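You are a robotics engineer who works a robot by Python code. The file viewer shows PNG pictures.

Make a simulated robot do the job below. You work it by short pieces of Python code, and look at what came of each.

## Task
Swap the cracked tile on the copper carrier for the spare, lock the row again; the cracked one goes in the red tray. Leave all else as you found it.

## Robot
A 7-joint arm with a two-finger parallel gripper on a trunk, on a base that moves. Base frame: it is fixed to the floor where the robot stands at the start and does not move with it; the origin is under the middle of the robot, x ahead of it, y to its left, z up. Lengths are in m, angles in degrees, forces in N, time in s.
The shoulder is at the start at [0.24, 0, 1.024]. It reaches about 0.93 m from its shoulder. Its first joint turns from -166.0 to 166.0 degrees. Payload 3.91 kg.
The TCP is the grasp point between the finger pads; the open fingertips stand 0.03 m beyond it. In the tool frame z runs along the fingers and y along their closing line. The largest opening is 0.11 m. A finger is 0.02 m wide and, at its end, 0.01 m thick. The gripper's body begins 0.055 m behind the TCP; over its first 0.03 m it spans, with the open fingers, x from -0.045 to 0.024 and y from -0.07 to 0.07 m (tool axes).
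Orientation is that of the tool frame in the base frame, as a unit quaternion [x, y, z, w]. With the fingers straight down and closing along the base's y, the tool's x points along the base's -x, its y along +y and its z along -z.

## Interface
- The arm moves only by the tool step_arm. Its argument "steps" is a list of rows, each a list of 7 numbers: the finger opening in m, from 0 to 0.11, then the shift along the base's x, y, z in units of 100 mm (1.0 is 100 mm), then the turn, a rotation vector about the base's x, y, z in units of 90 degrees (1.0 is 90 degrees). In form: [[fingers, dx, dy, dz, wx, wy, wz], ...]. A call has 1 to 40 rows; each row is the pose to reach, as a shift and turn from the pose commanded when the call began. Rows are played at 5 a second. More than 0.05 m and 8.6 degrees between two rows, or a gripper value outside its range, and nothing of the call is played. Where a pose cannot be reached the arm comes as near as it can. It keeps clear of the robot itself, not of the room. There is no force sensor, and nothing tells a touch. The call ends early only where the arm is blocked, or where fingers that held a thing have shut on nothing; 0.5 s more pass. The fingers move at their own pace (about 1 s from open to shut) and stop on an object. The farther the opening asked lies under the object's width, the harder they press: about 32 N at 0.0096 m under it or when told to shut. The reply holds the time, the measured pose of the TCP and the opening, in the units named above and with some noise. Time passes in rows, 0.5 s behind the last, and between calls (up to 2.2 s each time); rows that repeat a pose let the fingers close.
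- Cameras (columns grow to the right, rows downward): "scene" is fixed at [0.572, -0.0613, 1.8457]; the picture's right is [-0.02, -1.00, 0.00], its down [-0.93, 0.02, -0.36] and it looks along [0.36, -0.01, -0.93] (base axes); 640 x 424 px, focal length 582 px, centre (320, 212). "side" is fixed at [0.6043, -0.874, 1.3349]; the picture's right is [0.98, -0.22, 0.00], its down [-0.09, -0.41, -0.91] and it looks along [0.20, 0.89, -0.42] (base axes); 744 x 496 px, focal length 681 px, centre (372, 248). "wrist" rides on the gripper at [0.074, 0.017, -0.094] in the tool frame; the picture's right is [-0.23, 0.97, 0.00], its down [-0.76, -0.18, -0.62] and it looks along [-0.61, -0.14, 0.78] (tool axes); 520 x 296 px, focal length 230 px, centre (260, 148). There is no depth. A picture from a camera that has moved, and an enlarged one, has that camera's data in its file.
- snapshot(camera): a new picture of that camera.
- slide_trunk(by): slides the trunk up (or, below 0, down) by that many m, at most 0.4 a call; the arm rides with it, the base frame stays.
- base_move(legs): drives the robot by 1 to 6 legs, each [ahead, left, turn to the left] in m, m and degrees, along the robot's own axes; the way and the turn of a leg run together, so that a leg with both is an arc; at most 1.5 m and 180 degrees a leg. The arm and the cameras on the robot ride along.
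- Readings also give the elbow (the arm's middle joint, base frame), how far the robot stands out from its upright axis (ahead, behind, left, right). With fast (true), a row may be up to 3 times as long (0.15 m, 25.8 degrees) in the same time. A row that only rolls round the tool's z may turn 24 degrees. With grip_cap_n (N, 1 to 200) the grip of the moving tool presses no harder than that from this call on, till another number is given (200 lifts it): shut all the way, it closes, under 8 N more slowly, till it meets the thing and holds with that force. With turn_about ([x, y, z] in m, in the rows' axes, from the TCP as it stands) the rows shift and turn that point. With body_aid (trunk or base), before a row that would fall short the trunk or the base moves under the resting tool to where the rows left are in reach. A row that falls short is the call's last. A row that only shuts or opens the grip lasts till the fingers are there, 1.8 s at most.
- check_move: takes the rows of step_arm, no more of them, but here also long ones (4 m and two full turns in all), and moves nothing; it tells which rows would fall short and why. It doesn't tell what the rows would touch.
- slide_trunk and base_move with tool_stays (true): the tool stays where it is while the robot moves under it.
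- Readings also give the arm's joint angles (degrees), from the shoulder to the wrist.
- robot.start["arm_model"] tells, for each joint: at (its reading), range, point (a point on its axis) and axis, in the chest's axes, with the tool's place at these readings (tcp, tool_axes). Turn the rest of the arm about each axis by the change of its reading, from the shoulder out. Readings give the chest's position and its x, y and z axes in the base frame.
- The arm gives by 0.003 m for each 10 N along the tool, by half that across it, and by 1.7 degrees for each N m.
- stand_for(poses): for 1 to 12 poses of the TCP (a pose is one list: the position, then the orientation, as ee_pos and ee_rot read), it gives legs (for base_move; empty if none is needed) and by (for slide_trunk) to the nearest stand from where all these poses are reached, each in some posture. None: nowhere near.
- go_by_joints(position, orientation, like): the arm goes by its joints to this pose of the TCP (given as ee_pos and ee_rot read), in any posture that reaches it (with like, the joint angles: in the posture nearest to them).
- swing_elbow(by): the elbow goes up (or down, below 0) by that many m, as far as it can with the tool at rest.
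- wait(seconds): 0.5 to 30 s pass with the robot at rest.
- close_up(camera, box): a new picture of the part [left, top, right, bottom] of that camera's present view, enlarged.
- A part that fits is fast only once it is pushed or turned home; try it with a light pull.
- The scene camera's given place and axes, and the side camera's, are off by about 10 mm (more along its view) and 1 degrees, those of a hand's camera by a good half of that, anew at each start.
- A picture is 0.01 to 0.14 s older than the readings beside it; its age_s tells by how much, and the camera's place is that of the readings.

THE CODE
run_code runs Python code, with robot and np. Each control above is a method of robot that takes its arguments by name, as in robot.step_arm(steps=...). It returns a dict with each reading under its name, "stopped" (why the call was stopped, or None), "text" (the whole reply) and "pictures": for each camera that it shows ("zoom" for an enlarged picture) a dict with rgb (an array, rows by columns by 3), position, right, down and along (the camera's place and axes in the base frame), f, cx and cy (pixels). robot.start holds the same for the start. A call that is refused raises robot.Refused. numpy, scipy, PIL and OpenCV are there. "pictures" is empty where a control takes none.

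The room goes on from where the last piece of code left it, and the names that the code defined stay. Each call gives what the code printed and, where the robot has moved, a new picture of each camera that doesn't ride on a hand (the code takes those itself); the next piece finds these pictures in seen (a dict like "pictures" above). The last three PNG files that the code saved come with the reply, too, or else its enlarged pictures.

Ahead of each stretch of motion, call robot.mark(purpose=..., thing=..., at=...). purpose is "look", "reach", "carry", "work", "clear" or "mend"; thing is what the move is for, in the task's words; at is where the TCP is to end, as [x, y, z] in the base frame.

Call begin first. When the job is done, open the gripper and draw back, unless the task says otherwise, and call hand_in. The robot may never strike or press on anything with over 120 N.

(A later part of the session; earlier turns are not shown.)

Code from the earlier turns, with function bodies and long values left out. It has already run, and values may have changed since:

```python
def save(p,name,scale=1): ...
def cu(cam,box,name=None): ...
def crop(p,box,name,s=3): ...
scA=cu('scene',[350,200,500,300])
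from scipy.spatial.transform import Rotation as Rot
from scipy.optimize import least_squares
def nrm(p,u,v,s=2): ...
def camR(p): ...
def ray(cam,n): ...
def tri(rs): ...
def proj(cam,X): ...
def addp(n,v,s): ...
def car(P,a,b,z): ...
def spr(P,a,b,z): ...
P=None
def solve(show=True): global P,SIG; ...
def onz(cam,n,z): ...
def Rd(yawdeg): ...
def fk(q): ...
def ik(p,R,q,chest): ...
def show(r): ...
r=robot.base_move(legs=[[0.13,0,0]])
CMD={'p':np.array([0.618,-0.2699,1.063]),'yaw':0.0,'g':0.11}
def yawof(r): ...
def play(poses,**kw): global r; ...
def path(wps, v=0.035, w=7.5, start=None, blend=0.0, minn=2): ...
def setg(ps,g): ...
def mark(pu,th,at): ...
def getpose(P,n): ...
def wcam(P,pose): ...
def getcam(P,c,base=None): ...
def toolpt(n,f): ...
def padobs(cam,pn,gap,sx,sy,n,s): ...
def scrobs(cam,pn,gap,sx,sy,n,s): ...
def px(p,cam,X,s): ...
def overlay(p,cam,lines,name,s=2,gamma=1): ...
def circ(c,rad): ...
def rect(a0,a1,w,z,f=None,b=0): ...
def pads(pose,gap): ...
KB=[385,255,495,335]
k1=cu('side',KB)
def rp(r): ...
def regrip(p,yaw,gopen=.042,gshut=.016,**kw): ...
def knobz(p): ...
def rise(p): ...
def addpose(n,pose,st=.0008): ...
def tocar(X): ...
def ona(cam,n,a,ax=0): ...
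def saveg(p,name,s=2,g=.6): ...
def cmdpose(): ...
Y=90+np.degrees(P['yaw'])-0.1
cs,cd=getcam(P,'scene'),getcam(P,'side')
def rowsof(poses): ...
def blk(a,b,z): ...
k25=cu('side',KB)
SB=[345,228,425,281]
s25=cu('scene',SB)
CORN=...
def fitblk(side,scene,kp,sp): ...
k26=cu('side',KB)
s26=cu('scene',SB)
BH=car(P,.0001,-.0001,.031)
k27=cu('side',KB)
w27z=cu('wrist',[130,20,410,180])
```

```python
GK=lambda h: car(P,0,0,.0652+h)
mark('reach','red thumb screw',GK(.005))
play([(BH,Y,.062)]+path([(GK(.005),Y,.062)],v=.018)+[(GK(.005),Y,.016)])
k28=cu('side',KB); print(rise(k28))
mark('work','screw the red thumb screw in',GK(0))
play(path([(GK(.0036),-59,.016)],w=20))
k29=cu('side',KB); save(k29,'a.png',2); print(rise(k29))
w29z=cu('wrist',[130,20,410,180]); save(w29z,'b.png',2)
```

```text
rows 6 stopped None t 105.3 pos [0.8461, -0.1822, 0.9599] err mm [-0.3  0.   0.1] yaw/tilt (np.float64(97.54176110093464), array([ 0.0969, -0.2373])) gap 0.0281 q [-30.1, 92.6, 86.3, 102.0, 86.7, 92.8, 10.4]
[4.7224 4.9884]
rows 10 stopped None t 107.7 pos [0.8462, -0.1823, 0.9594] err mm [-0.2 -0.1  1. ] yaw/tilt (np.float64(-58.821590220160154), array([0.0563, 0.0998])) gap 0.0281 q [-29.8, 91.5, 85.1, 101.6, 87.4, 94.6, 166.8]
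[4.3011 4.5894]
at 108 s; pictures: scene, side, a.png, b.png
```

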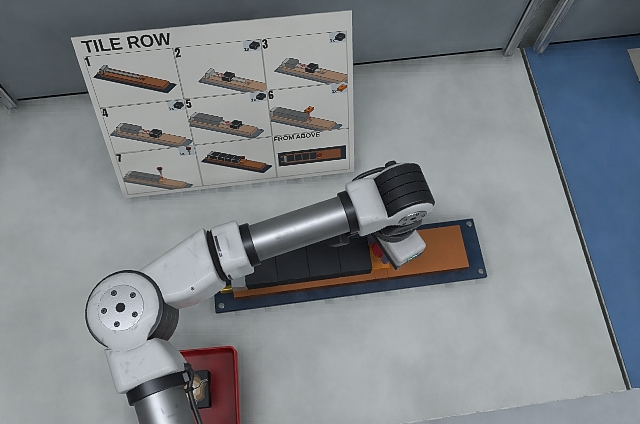

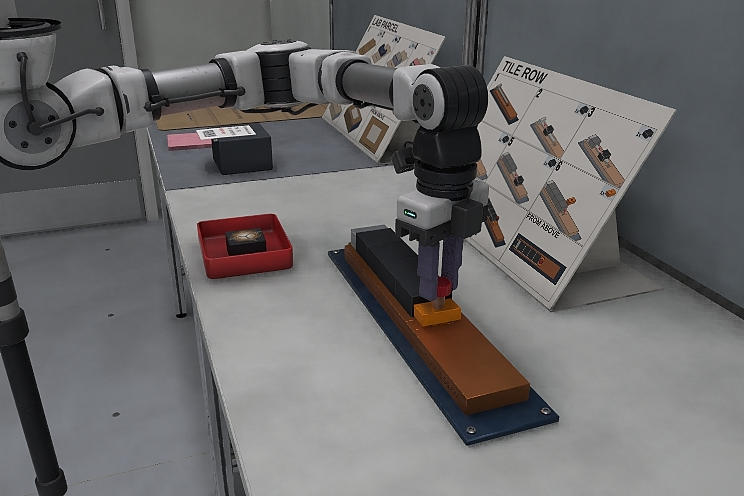

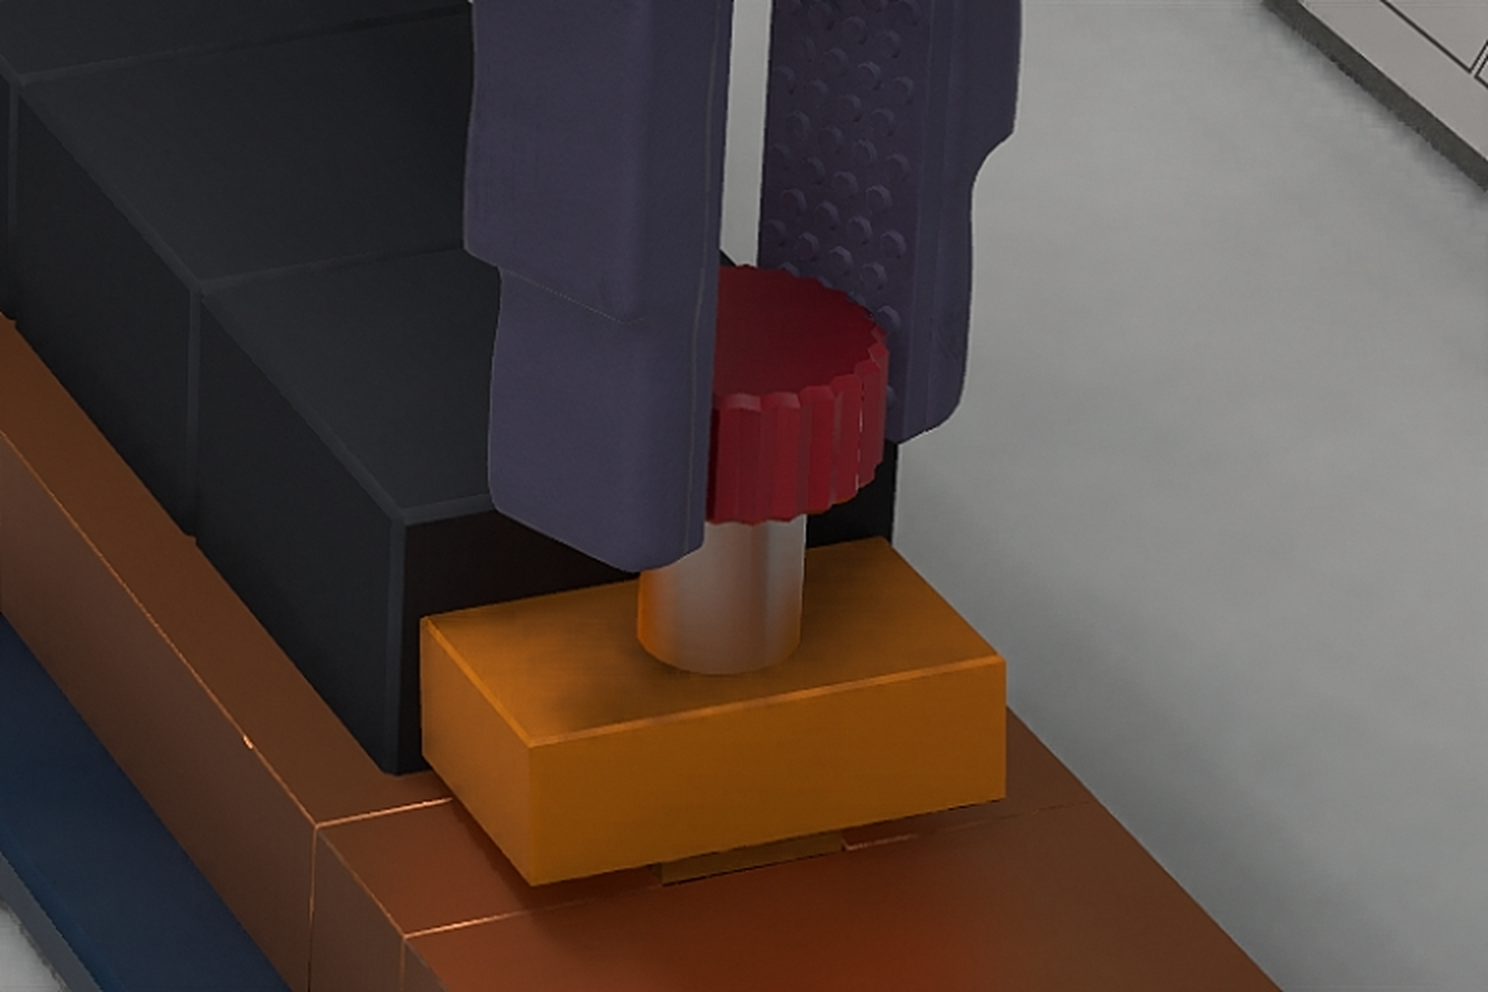

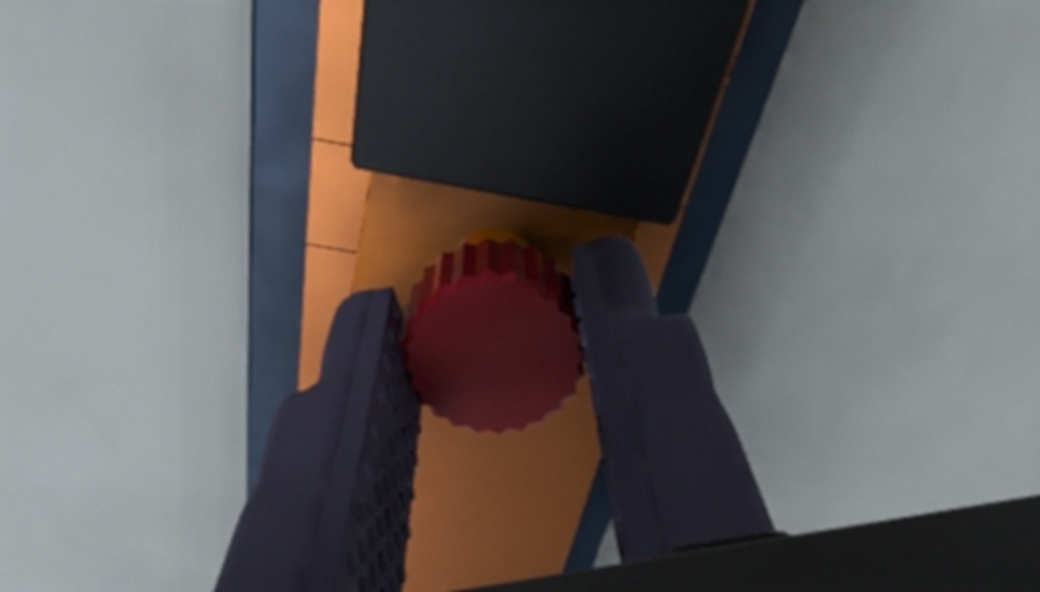

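```python
save(k28,'a.png',2)
k30=cu('side',[405,290,475,337]); saveg(k30,'b.png',2,.6)
s30=cu('scene',SB); overlay(s30,cs,blk(0,0,.004),'c.png',2,.7)
```

```text
at 108 s; pictures: a.png, b.png, c.png
```

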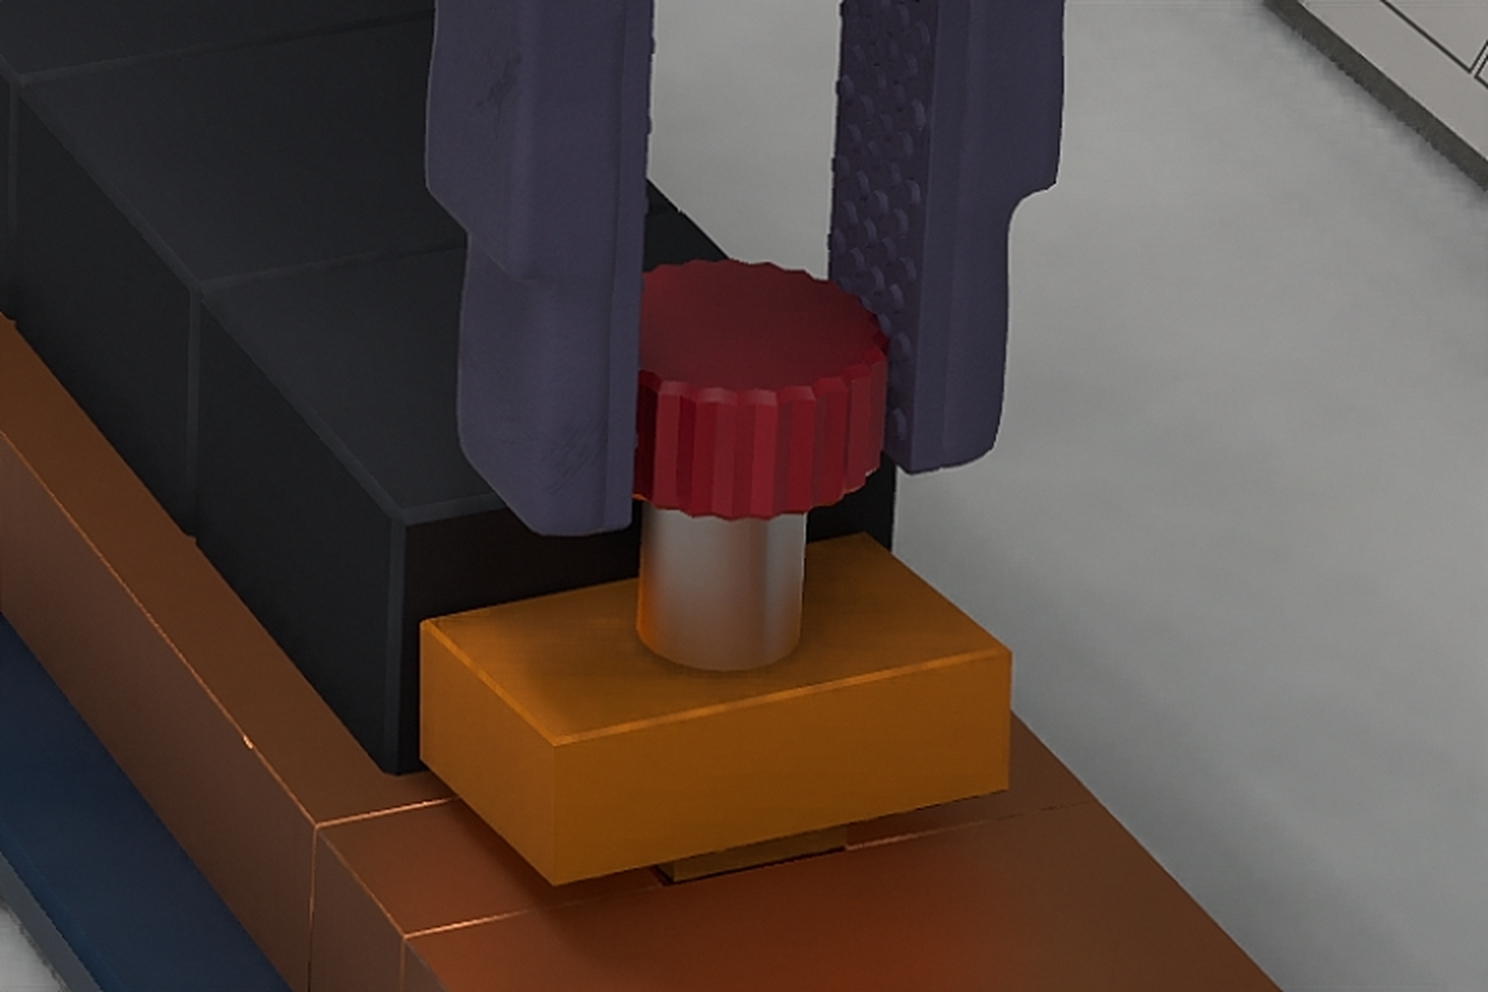

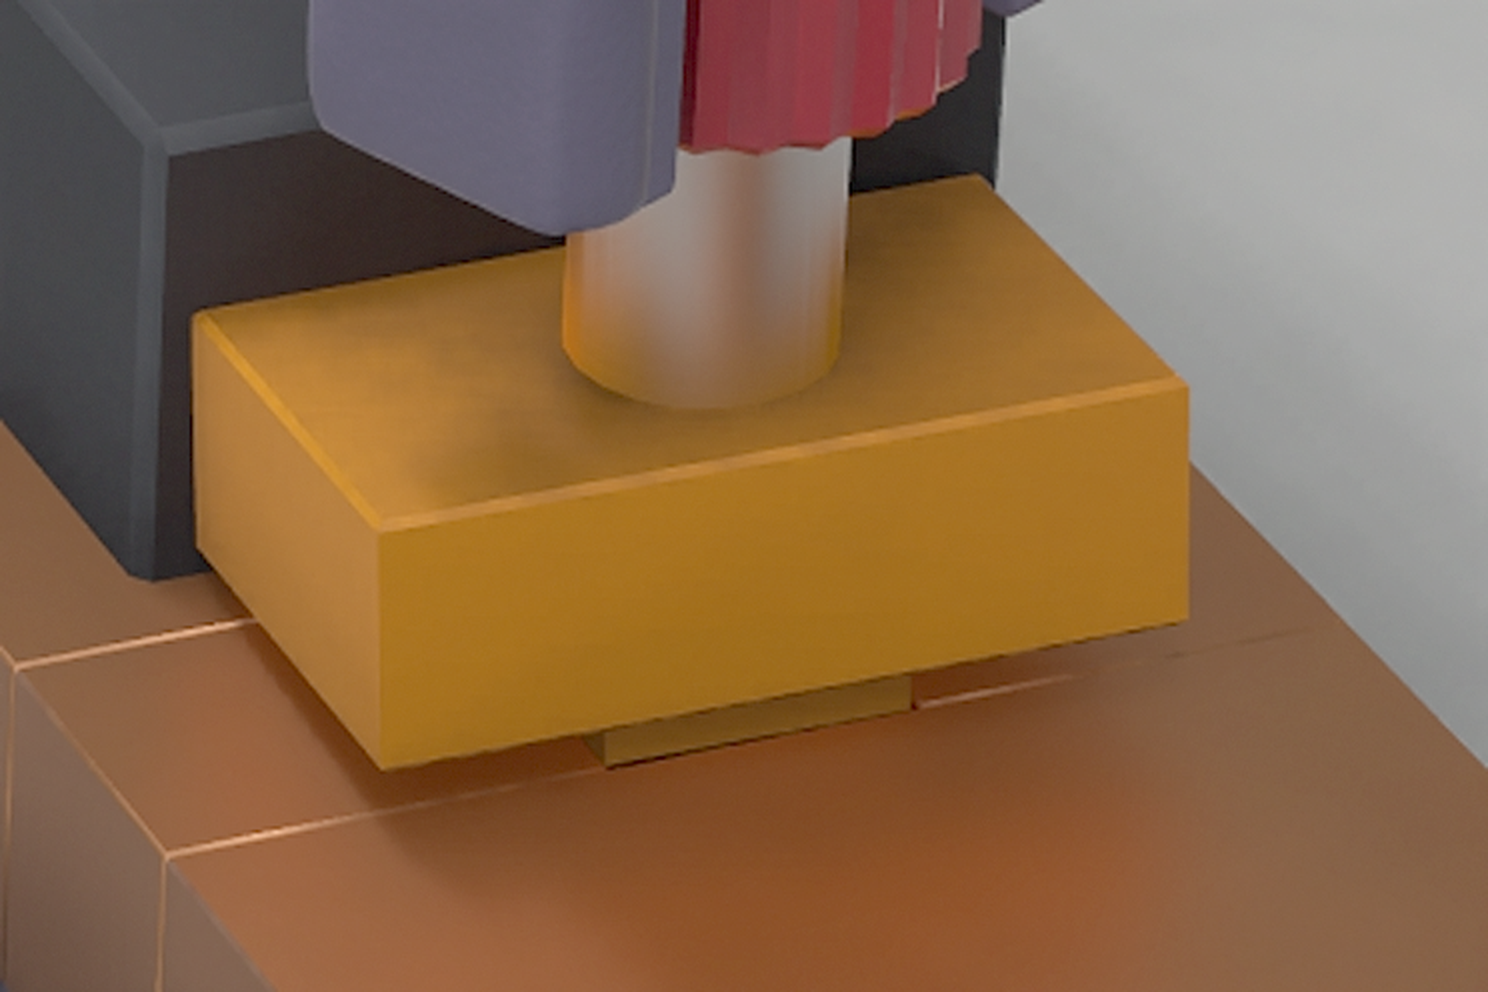

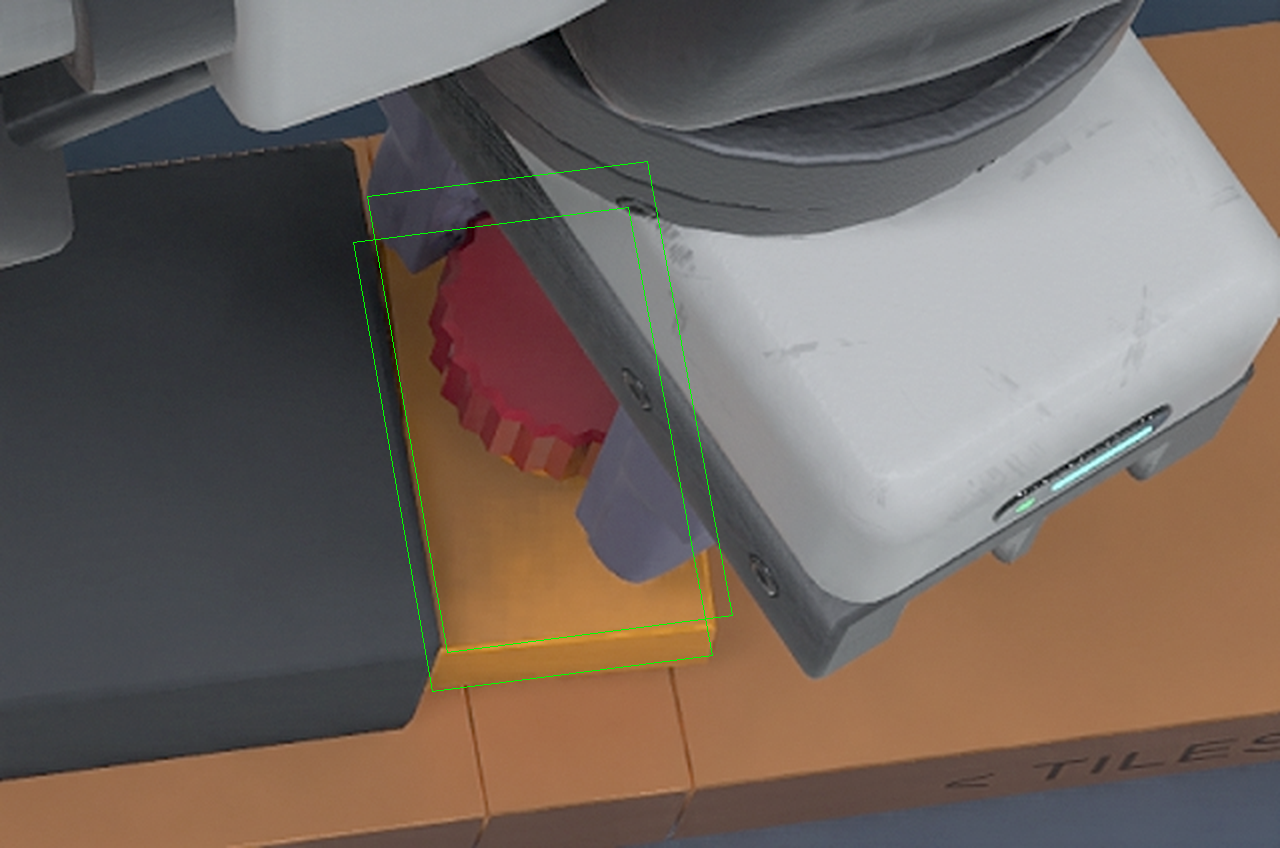

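```python
CORN.update({'tFL':(.015,.025,.0155),'kN':(-.0103,-.0095,-.005),'kF':(-.0103,.0095,-.005),'kNL':(.0103,-.0095,-.005),'kFL':(.0103,.0095,-.005)})
def fit6(sets):
    def T(x,k): return Rot.from_rotvec(np.radians(x[3:])).apply(CORN[k])+x[:3]/1000
    def f(x):
        o=[]
        for p,cam,d in sets:
            for k,uv in d.items(): o+=list(px(p,cam,car(P,*T(x,k)),2)-uv)
        return o
    o=least_squares(f,np.zeros(6)); print(o.x,np.round(o.fun,1))
    for k in CORN: print(k,(T(o.x,k)*1000).round(1))
fit6([(k29,cd,{'tNL':(420,619),'tFL':(882,536),'tN':(531,746),'tF':(1005,658),'bN':(533,886),'bF':(1005,797),'bNL':(423,755)}),(s30,cs,{'tNL':(441,649),'tN':(716,627),'bN':(706,667),'bNL':(432,688)})])
```

```text
[-0.8889 -0.2859  4.5036  1.2217  4.045   2.9198] [ 0.1 -2.8  1.9 -2.2 -0.3 -0.8  2.7  0.2 -0.6  2.1  1.1  2.3 -0.5  0.3 -8.1  6.3  5.5  0.4  5.7 -4.3 -4.5  2.2]
tN [-13.5 -26.3  20.4]
tF [-16.   23.6  21.6]
bN [-14.6 -26.    5. ]
bF [-17.1  23.9   6.1]
tNL [ 16.4 -24.8  18.3]
bNL [ 15.3 -24.5   2.9]
tFL [13.9 25.1 19.5]
kN [-11.  -10.2   0. ]
kF [-12.    8.8   0.5]
kNL [ 9.5 -9.1 -1.4]
kFL [ 8.5  9.8 -1. ]
at 108 s; pictures: none, as the robot has not moved
```

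```python
mark('mend','back the red thumb screw off the lifted lock block',GK(.005))
play(path([(GK(.0049),Y,.016)],w=22)+[(GK(.0049),Y,.072)])
assert r['finger_gap']>.068
k31=cu('side',KB); overlay(k31,cd,blk(0,0,0),'a.png',2,.7); print(rise(k31))
s31=cu('scene',SB); overlay(s31,cs,blk(0,0,.004),'c.png',2,.7)
w31z=cu('wrist',[130,20,410,180]); overlay(w31z,wcam(P,cmdpose()),[rect(-.011,.011,P['W'],0)]+blk(0,0,.0045),'b.png',3,.7)
```

```text
rows 10 stopped None t 110.3 pos [0.846, -0.1823, 0.9599] err mm [-0.4 -0.1  0.2] yaw/tilt (np.float64(97.86506036105482), array([ 0.1728, -0.1505])) gap 0.0722 q [-30.0, 91.8, 86.1, 101.9, 87.5, 93.3, 10.1]
[4.7335 4.9773]
at 110 s; pictures: scene, side, a.png, c.png, b.png
```

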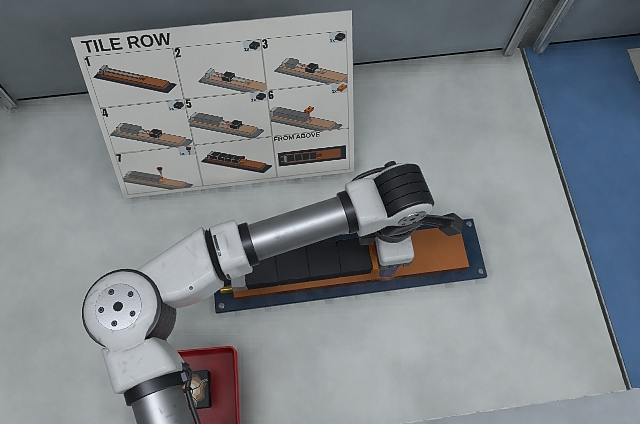

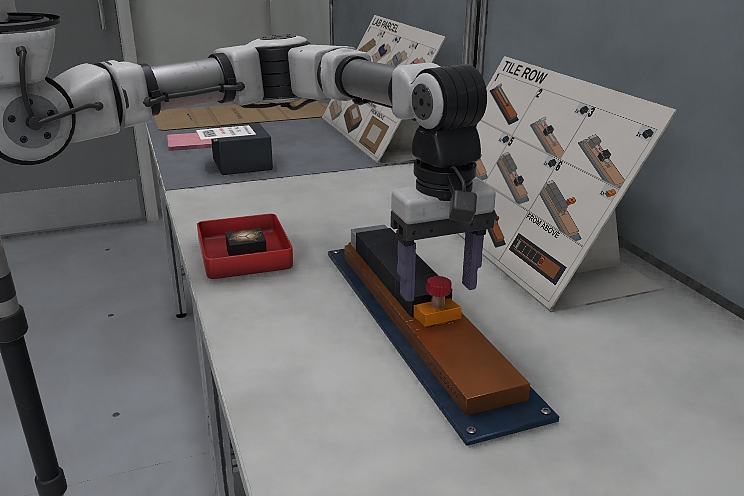

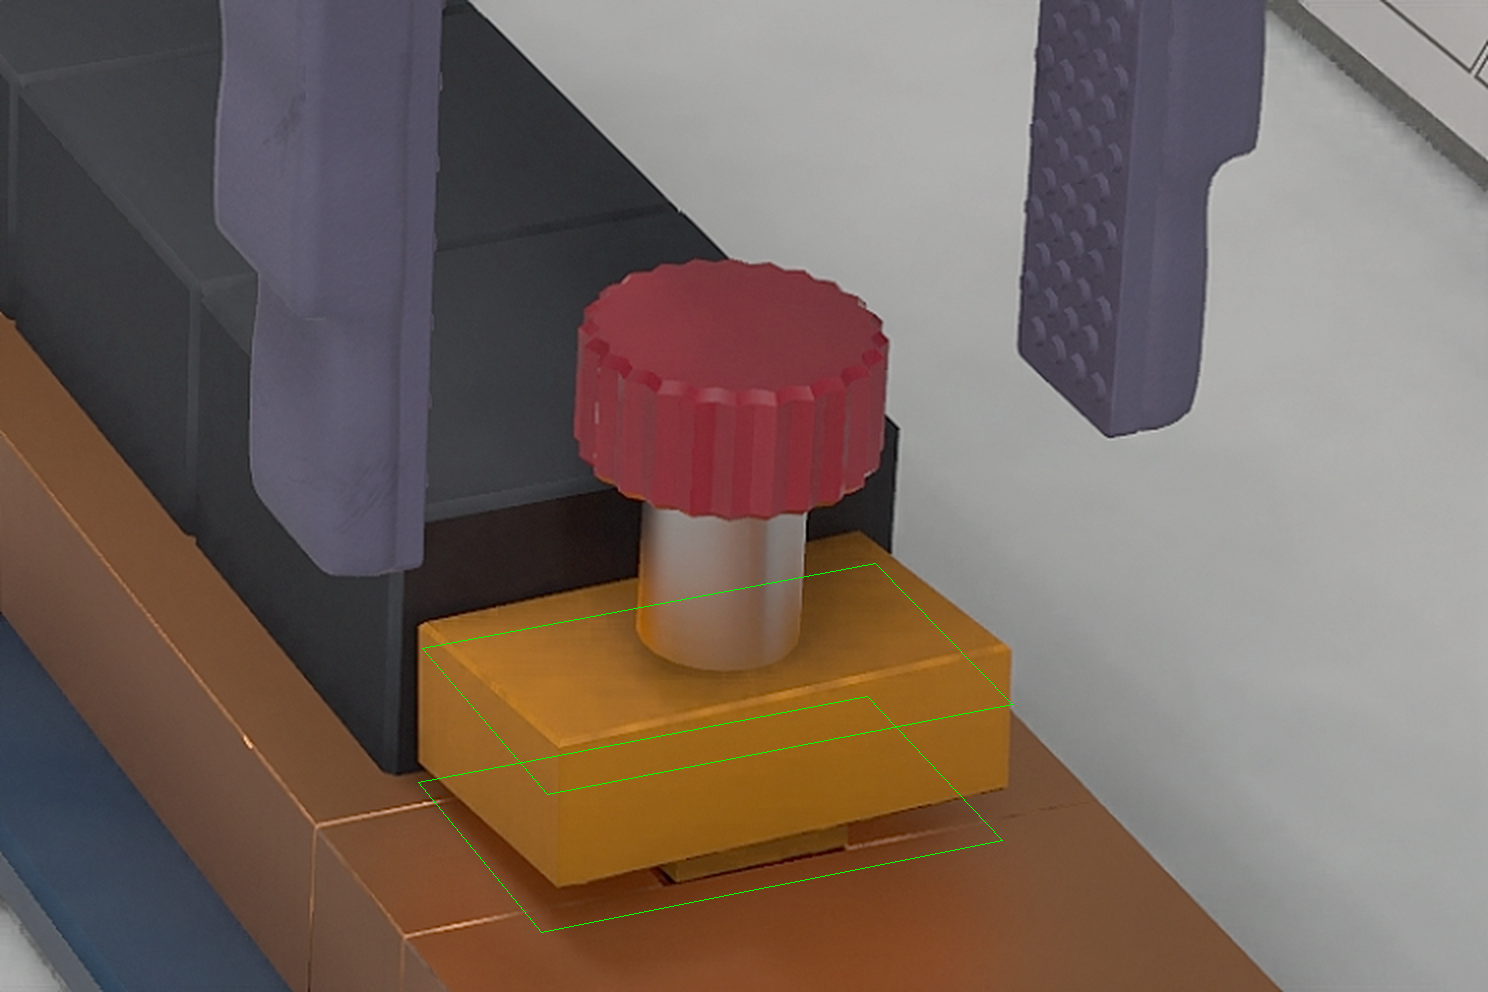

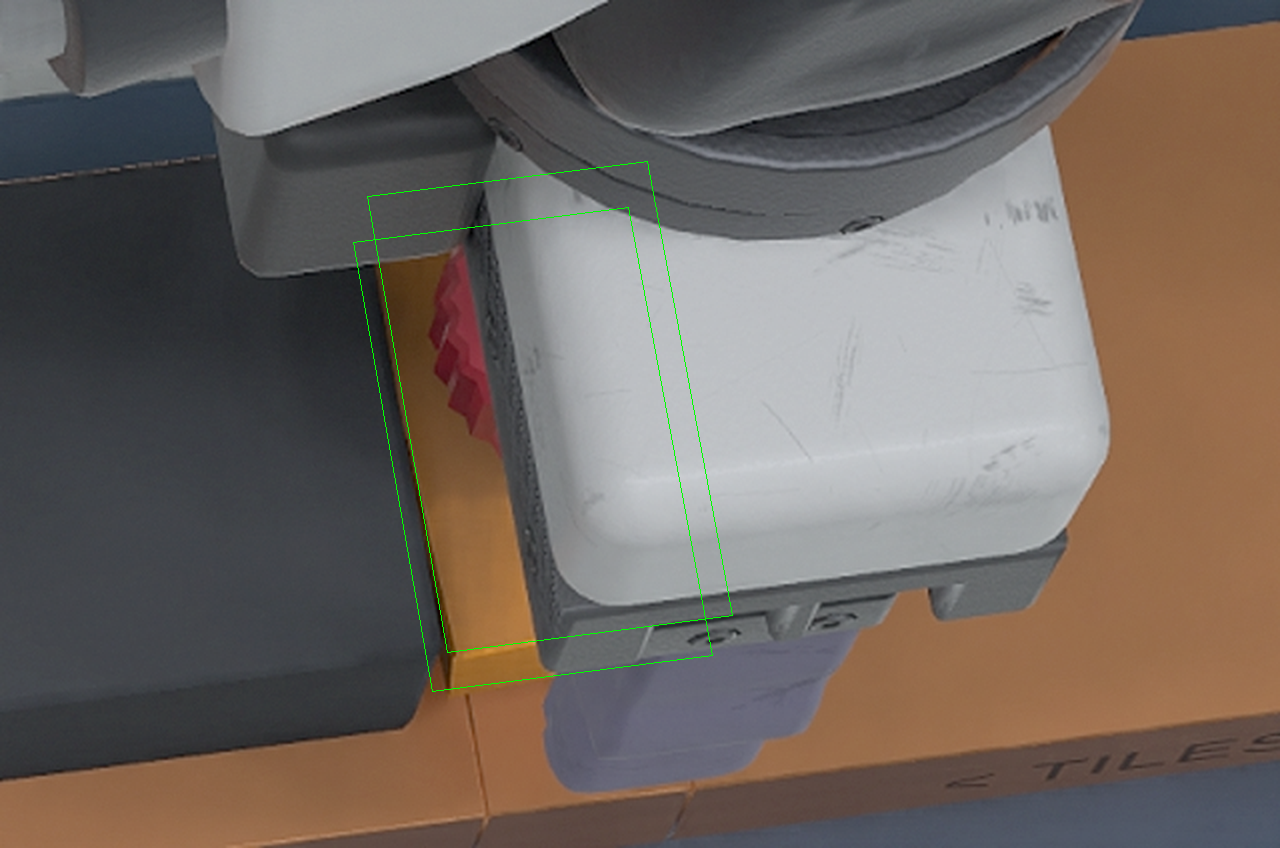

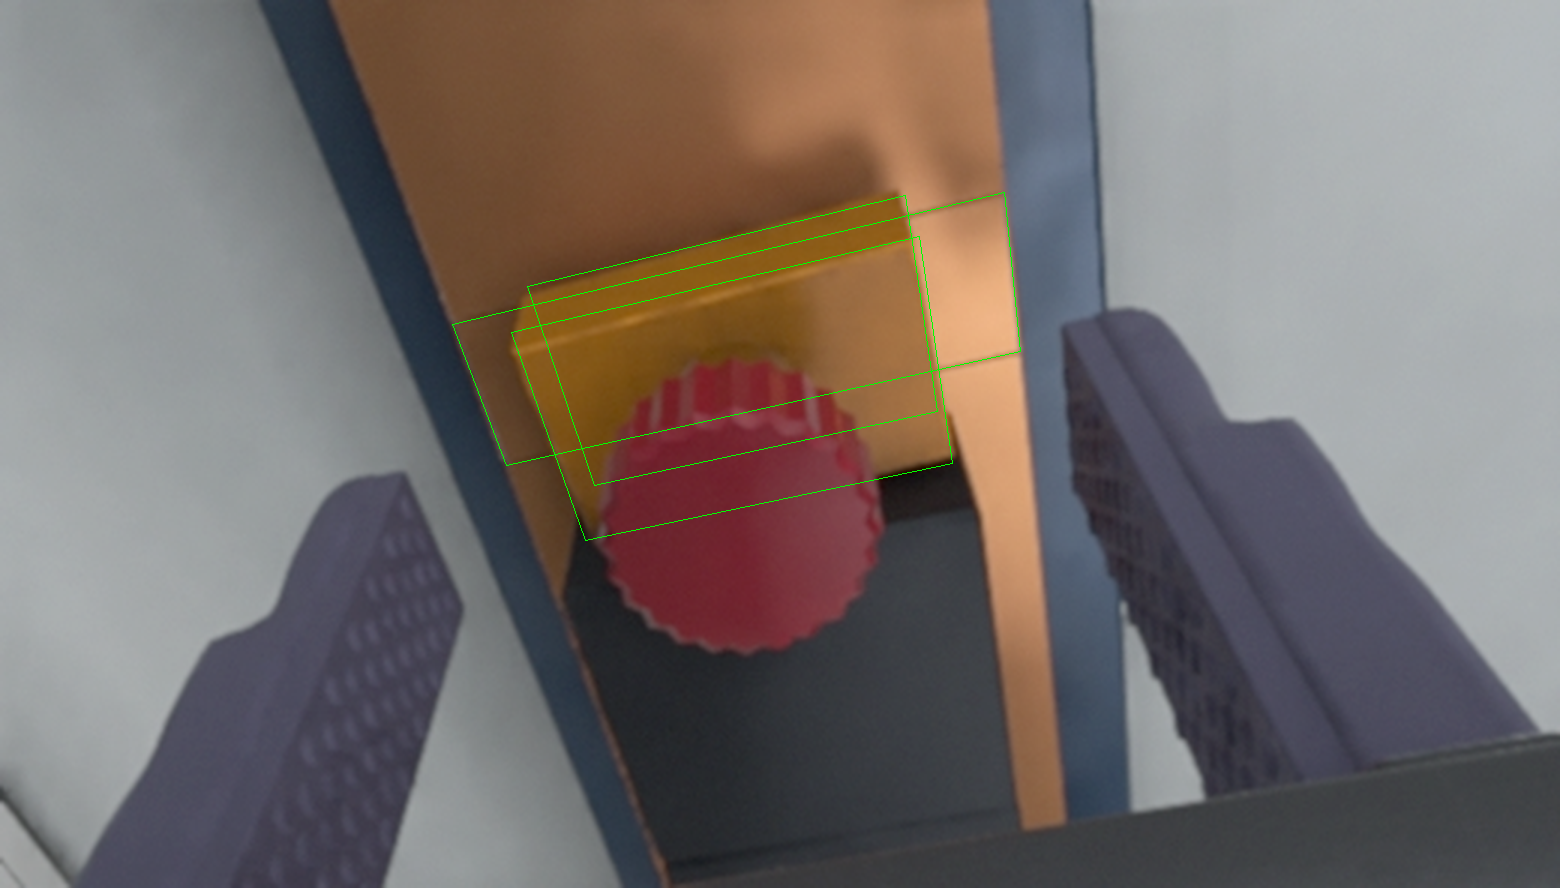

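```python
B2=car(P,-.0003,0,.038)
mark('mend','reseat the orange lock block in its pocket',car(P,0,0,.033))
play(path([(B2,Y,.072)],v=.016)+[(B2,Y,.036)],grip_cap_n=12)
k32=cu('side',KB); overlay(k32,cd,blk(0,0,.0045),'a.png',2,.7); print(rise(k32))
s32=cu('scene',SB); overlay(s32,cs,blk(0,0,.0045),'c.png',2,.7)
w32z=cu('wrist',[130,20,410,180]); overlay(w32z,wcam(P,cmdpose()),[rect(-.011,.011,P['W'],0)]+blk(0,0,.0045),'b.png',3,.7)
```

```text
rows 5 stopped None t 113.9 pos [0.8478, -0.1822, 0.9282] err mm [1.3 0.3 0.6] yaw/tilt (np.float64(97.86523060339869), array([ 0.0864, -0.0753])) gap 0.0495 q [-30.1, 89.6, 89.1, 102.2, 90.2, 90.9, 10.1]
[4.5007 5.2656]
at 114 s; pictures: scene, side, a.png, c.png, b.png
```

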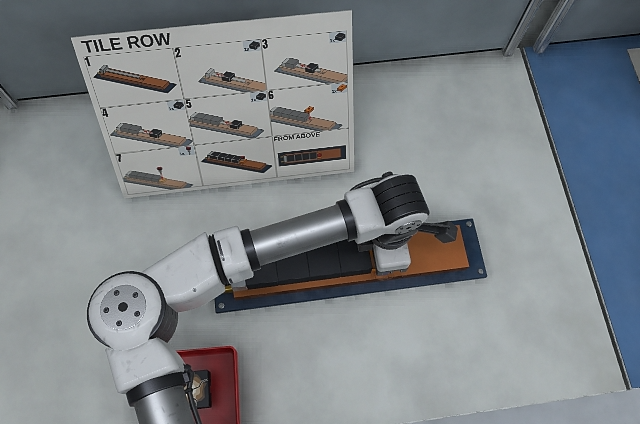

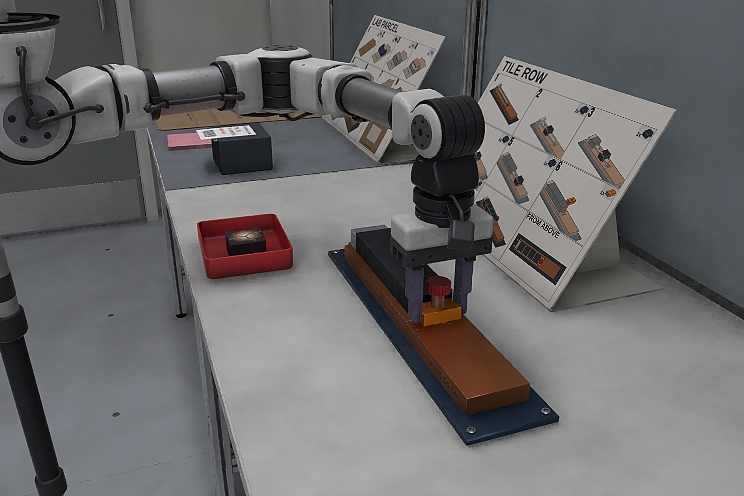

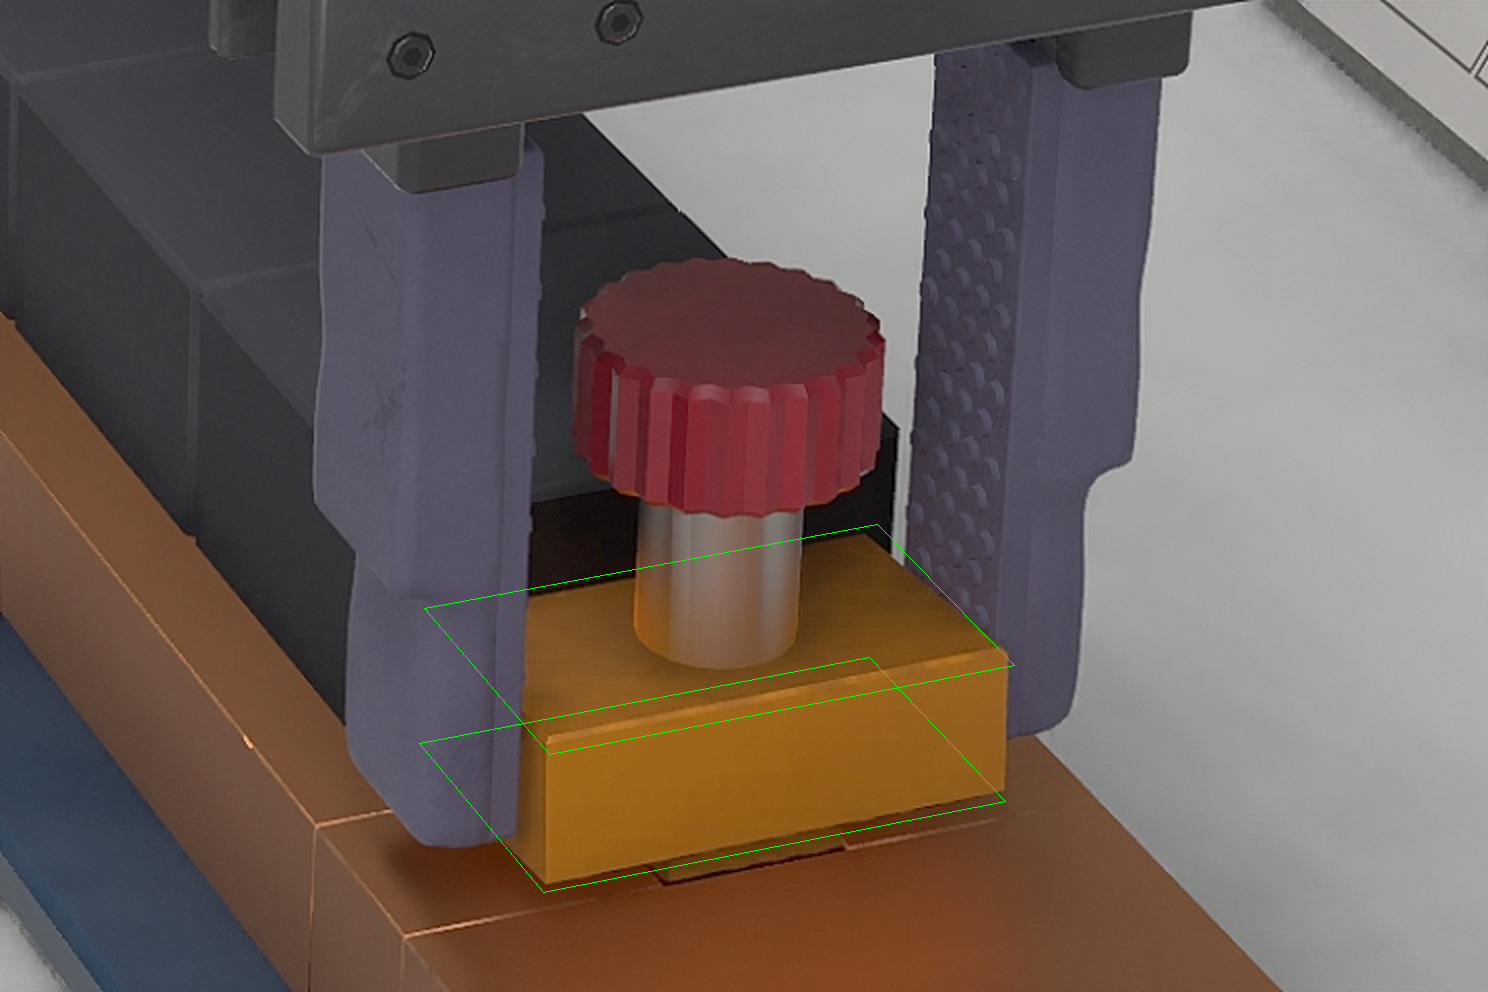

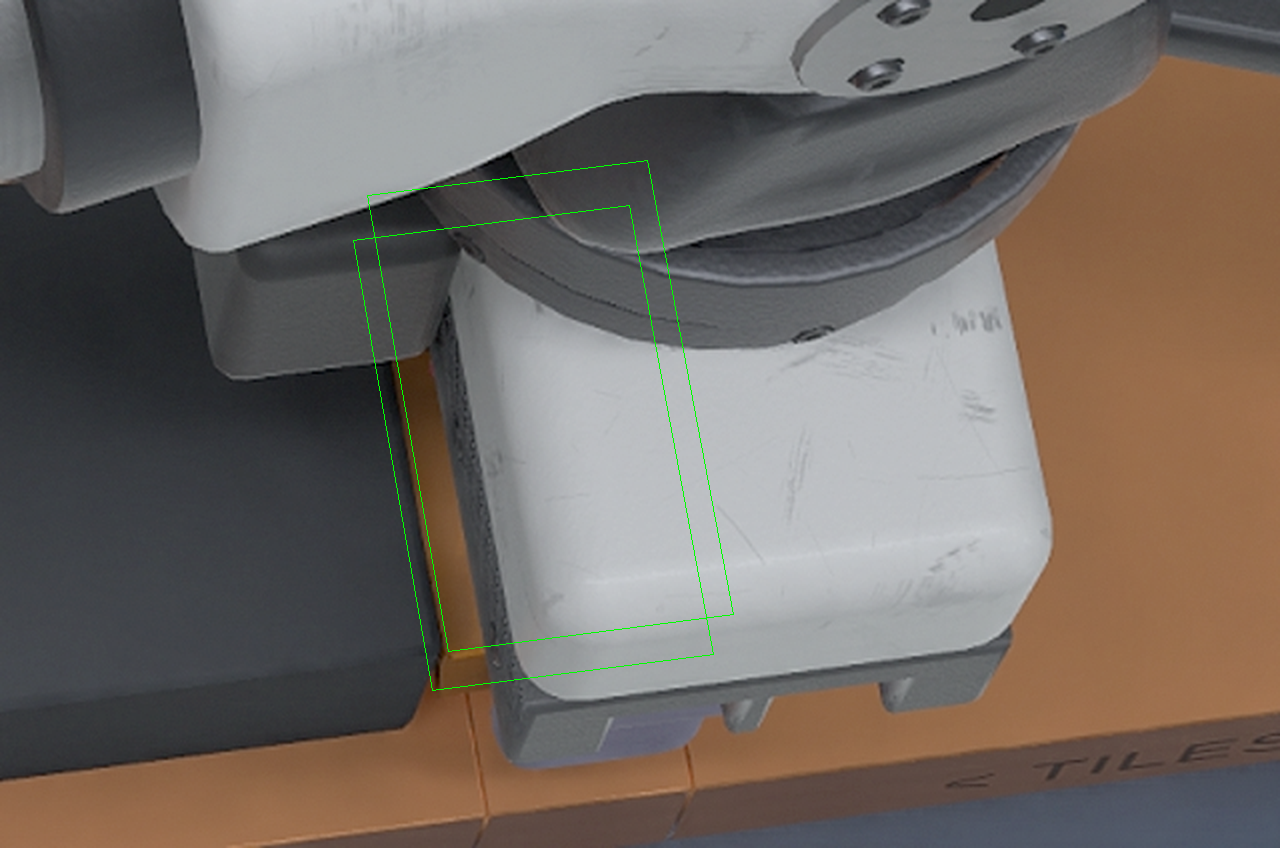

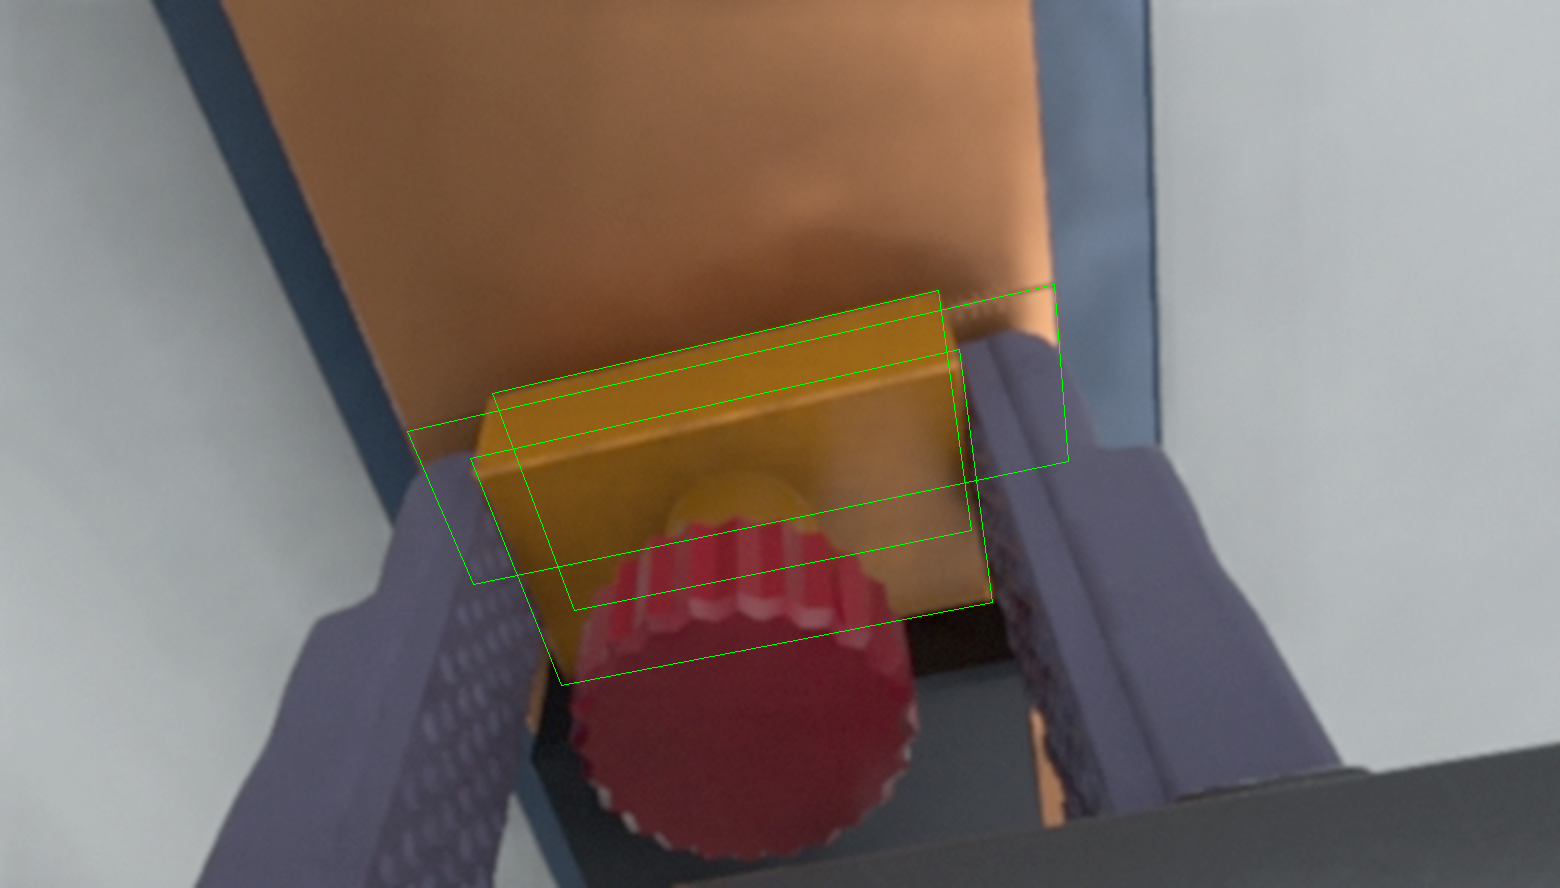

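```python
mark('mend','reseat the orange lock block in its pocket',car(P,0.0003,0,.032))
play([(car(P,.0008,.0003,.0381),Y,.036),(car(P,.0009,.0003,.0372),Y,.036),(car(P,.0008,.0003,.0355),Y,.036),(car(P,.0005,.0003,.0338),Y,.036),(car(P,.0002,.0003,.032),Y,.036)])
k33=cu('side',KB); overlay(k33,cd,blk(0,0,0),'a.png',2,.7); print(rise(k33))
s33=cu('scene',SB); overlay(s33,cs,blk(0,0,0),'c.png',1,.7)
```

```text
rows 5 stopped None t 115.0 pos [0.8479, -0.1821, 0.9281] err mm [ 1.2 -0.1  6.5] yaw/tilt (np.float64(97.70340869998758), array([ 0.248 , -0.0645])) gap 0.0495 q [-30.0, 89.6, 89.2, 102.1, 90.3, 90.8, 10.2]
[4.6115 5.1658]
at 115 s; pictures: scene, side, a.png, c.png
```

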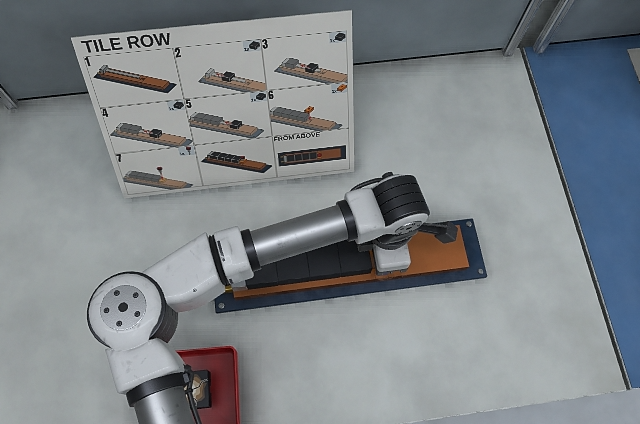

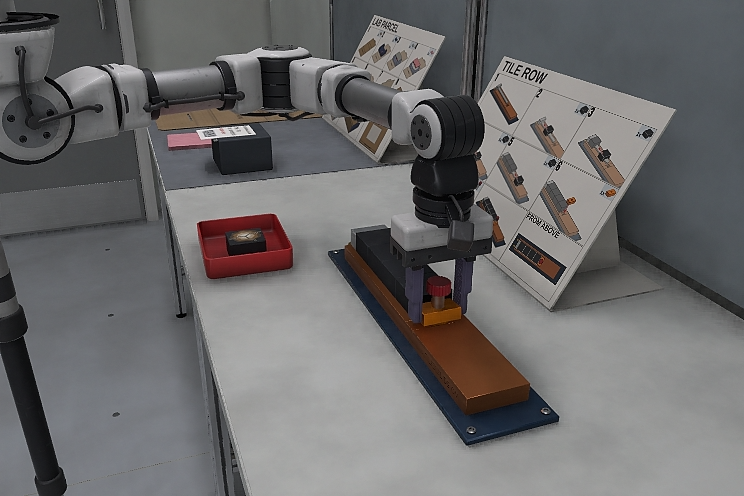

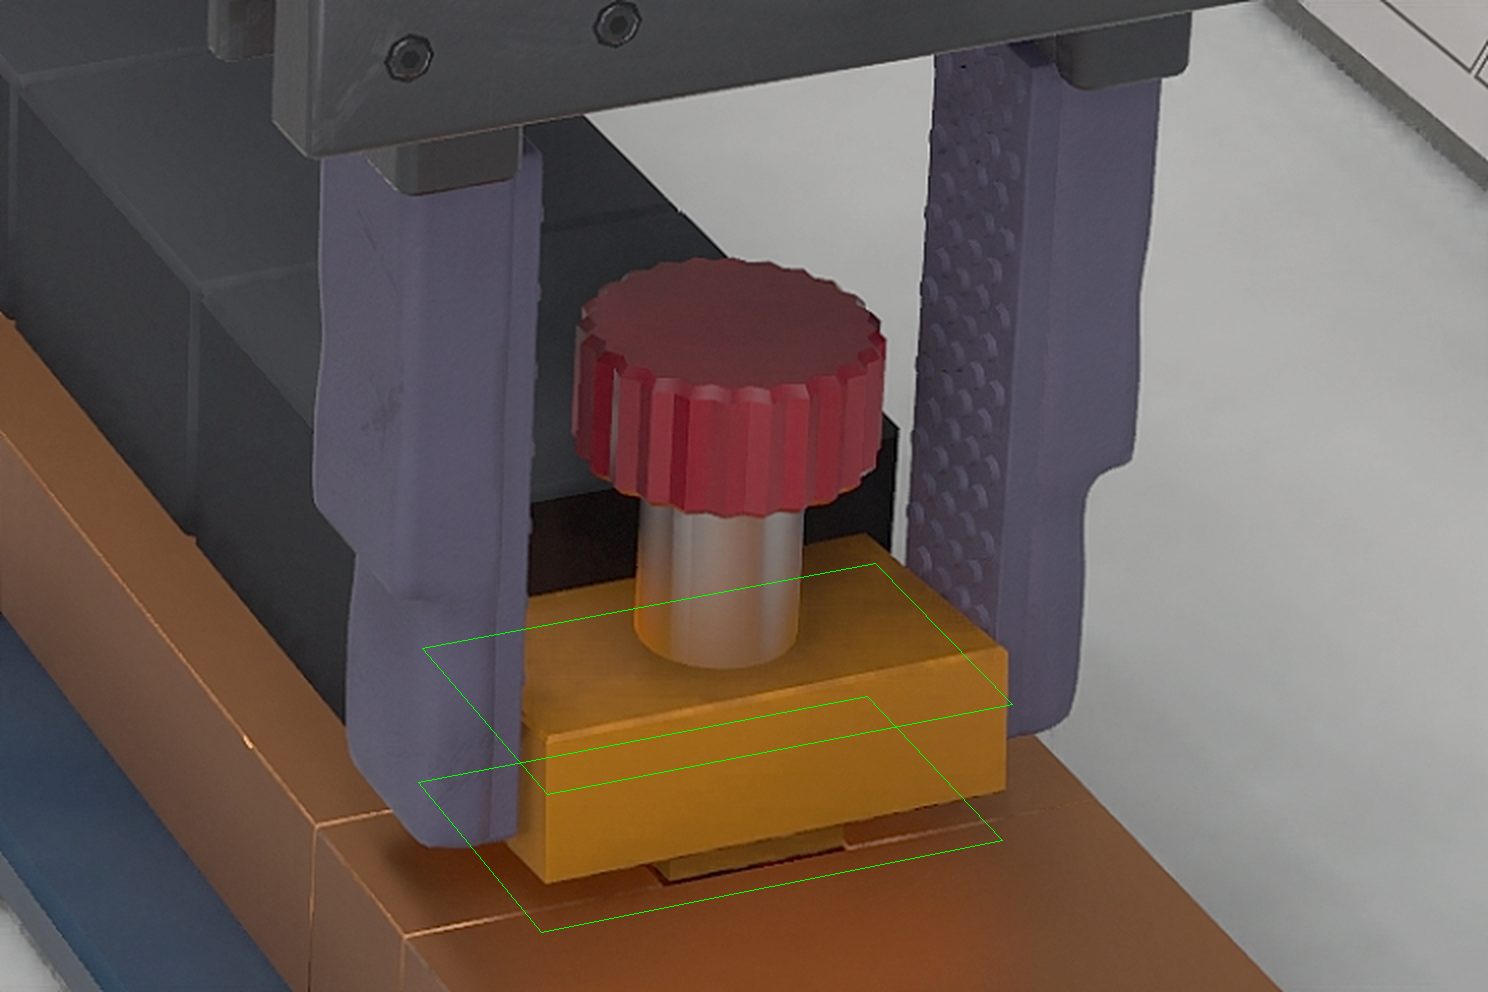

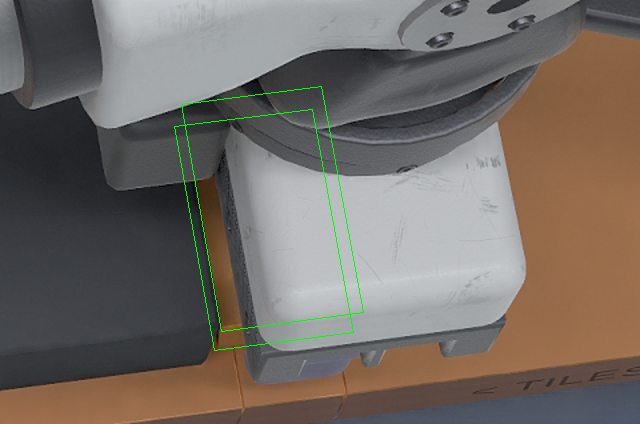

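```python
k34=cu('side',[425,308,455,328]); saveg(k34,'a.png',2,.5); print(k34['f'],k33['f'])
w34z=cu('wrist',[190,60,350,160]); saveg(w34z,'b.png',3,.7)
s34=cu('scene',[355,245,400,275]); saveg(s34,'c.png',2,.5)
fit6([(k33,cd,{'tFL':(866,532),'tN':(547,739),'tF':(1007,650),'bN':(547,884),'bF':(1005,790)}),(s33,cs,{'tNL':(443,657),'bNL':(438,692)})])
fit6([(k26,cd,{'tFL':(876,508),'tN':(548,735),'tF':(1013,648),'bN':(544,871),'bF':(1006,782)}),(s26,cs,{'tNL':(450,645),'bNL':(437,684)})])
```

```text
10902.0 4224.5
[-0.1868 -0.1941  4.4993 -0.2388  4.5188 -0.8434] [ 2.  -1.2  0.9  0.4  2.5 -1.  -0.4 -0.5  0.2  0.9 -1.1  1.3  0.   4.3]
tN [-14.3 -24.9  21.3]
tF [-13.6  25.1  21. ]
bN [-15.5 -25.    5.8]
bF [-14.8  25.    5.6]
tNL [ 15.6 -25.4  18.9]
bNL [ 14.4 -25.4   3.4]
tFL [16.4 24.6 18.7]
kN [-11.   -9.6   0.4]
kF [-10.7   9.4   0.3]
kNL [ 9.5 -9.9 -1.3]
kFL [ 9.8  9.1 -1.3]
[-0.0472 -0.1668  6.6662 -0.2043  0.2369  0.0217] [ 2.1 -0.7  1.3 -1.4  2.1 -1.7 -0.9  1.5 -0.6  1.2  0.5  1.8 -1.4  2.5]
tN [-15.  -25.1  22.3]
tF [-15.   24.9  22.1]
bN [-15.  -25.2   6.8]
bF [-15.1  24.8   6.6]
tNL [ 15.  -25.1  22.2]
bNL [ 15.  -25.2   6.7]
tFL [15.  24.9 22. ]
kN [-10.4  -9.7   1.7]
kF [-10.4   9.3   1.7]
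kNL [10.2 -9.7  1.7]
kFL [10.2  9.3  1.6]
at 115 s; pictures: a.png, b.png, c.png
```

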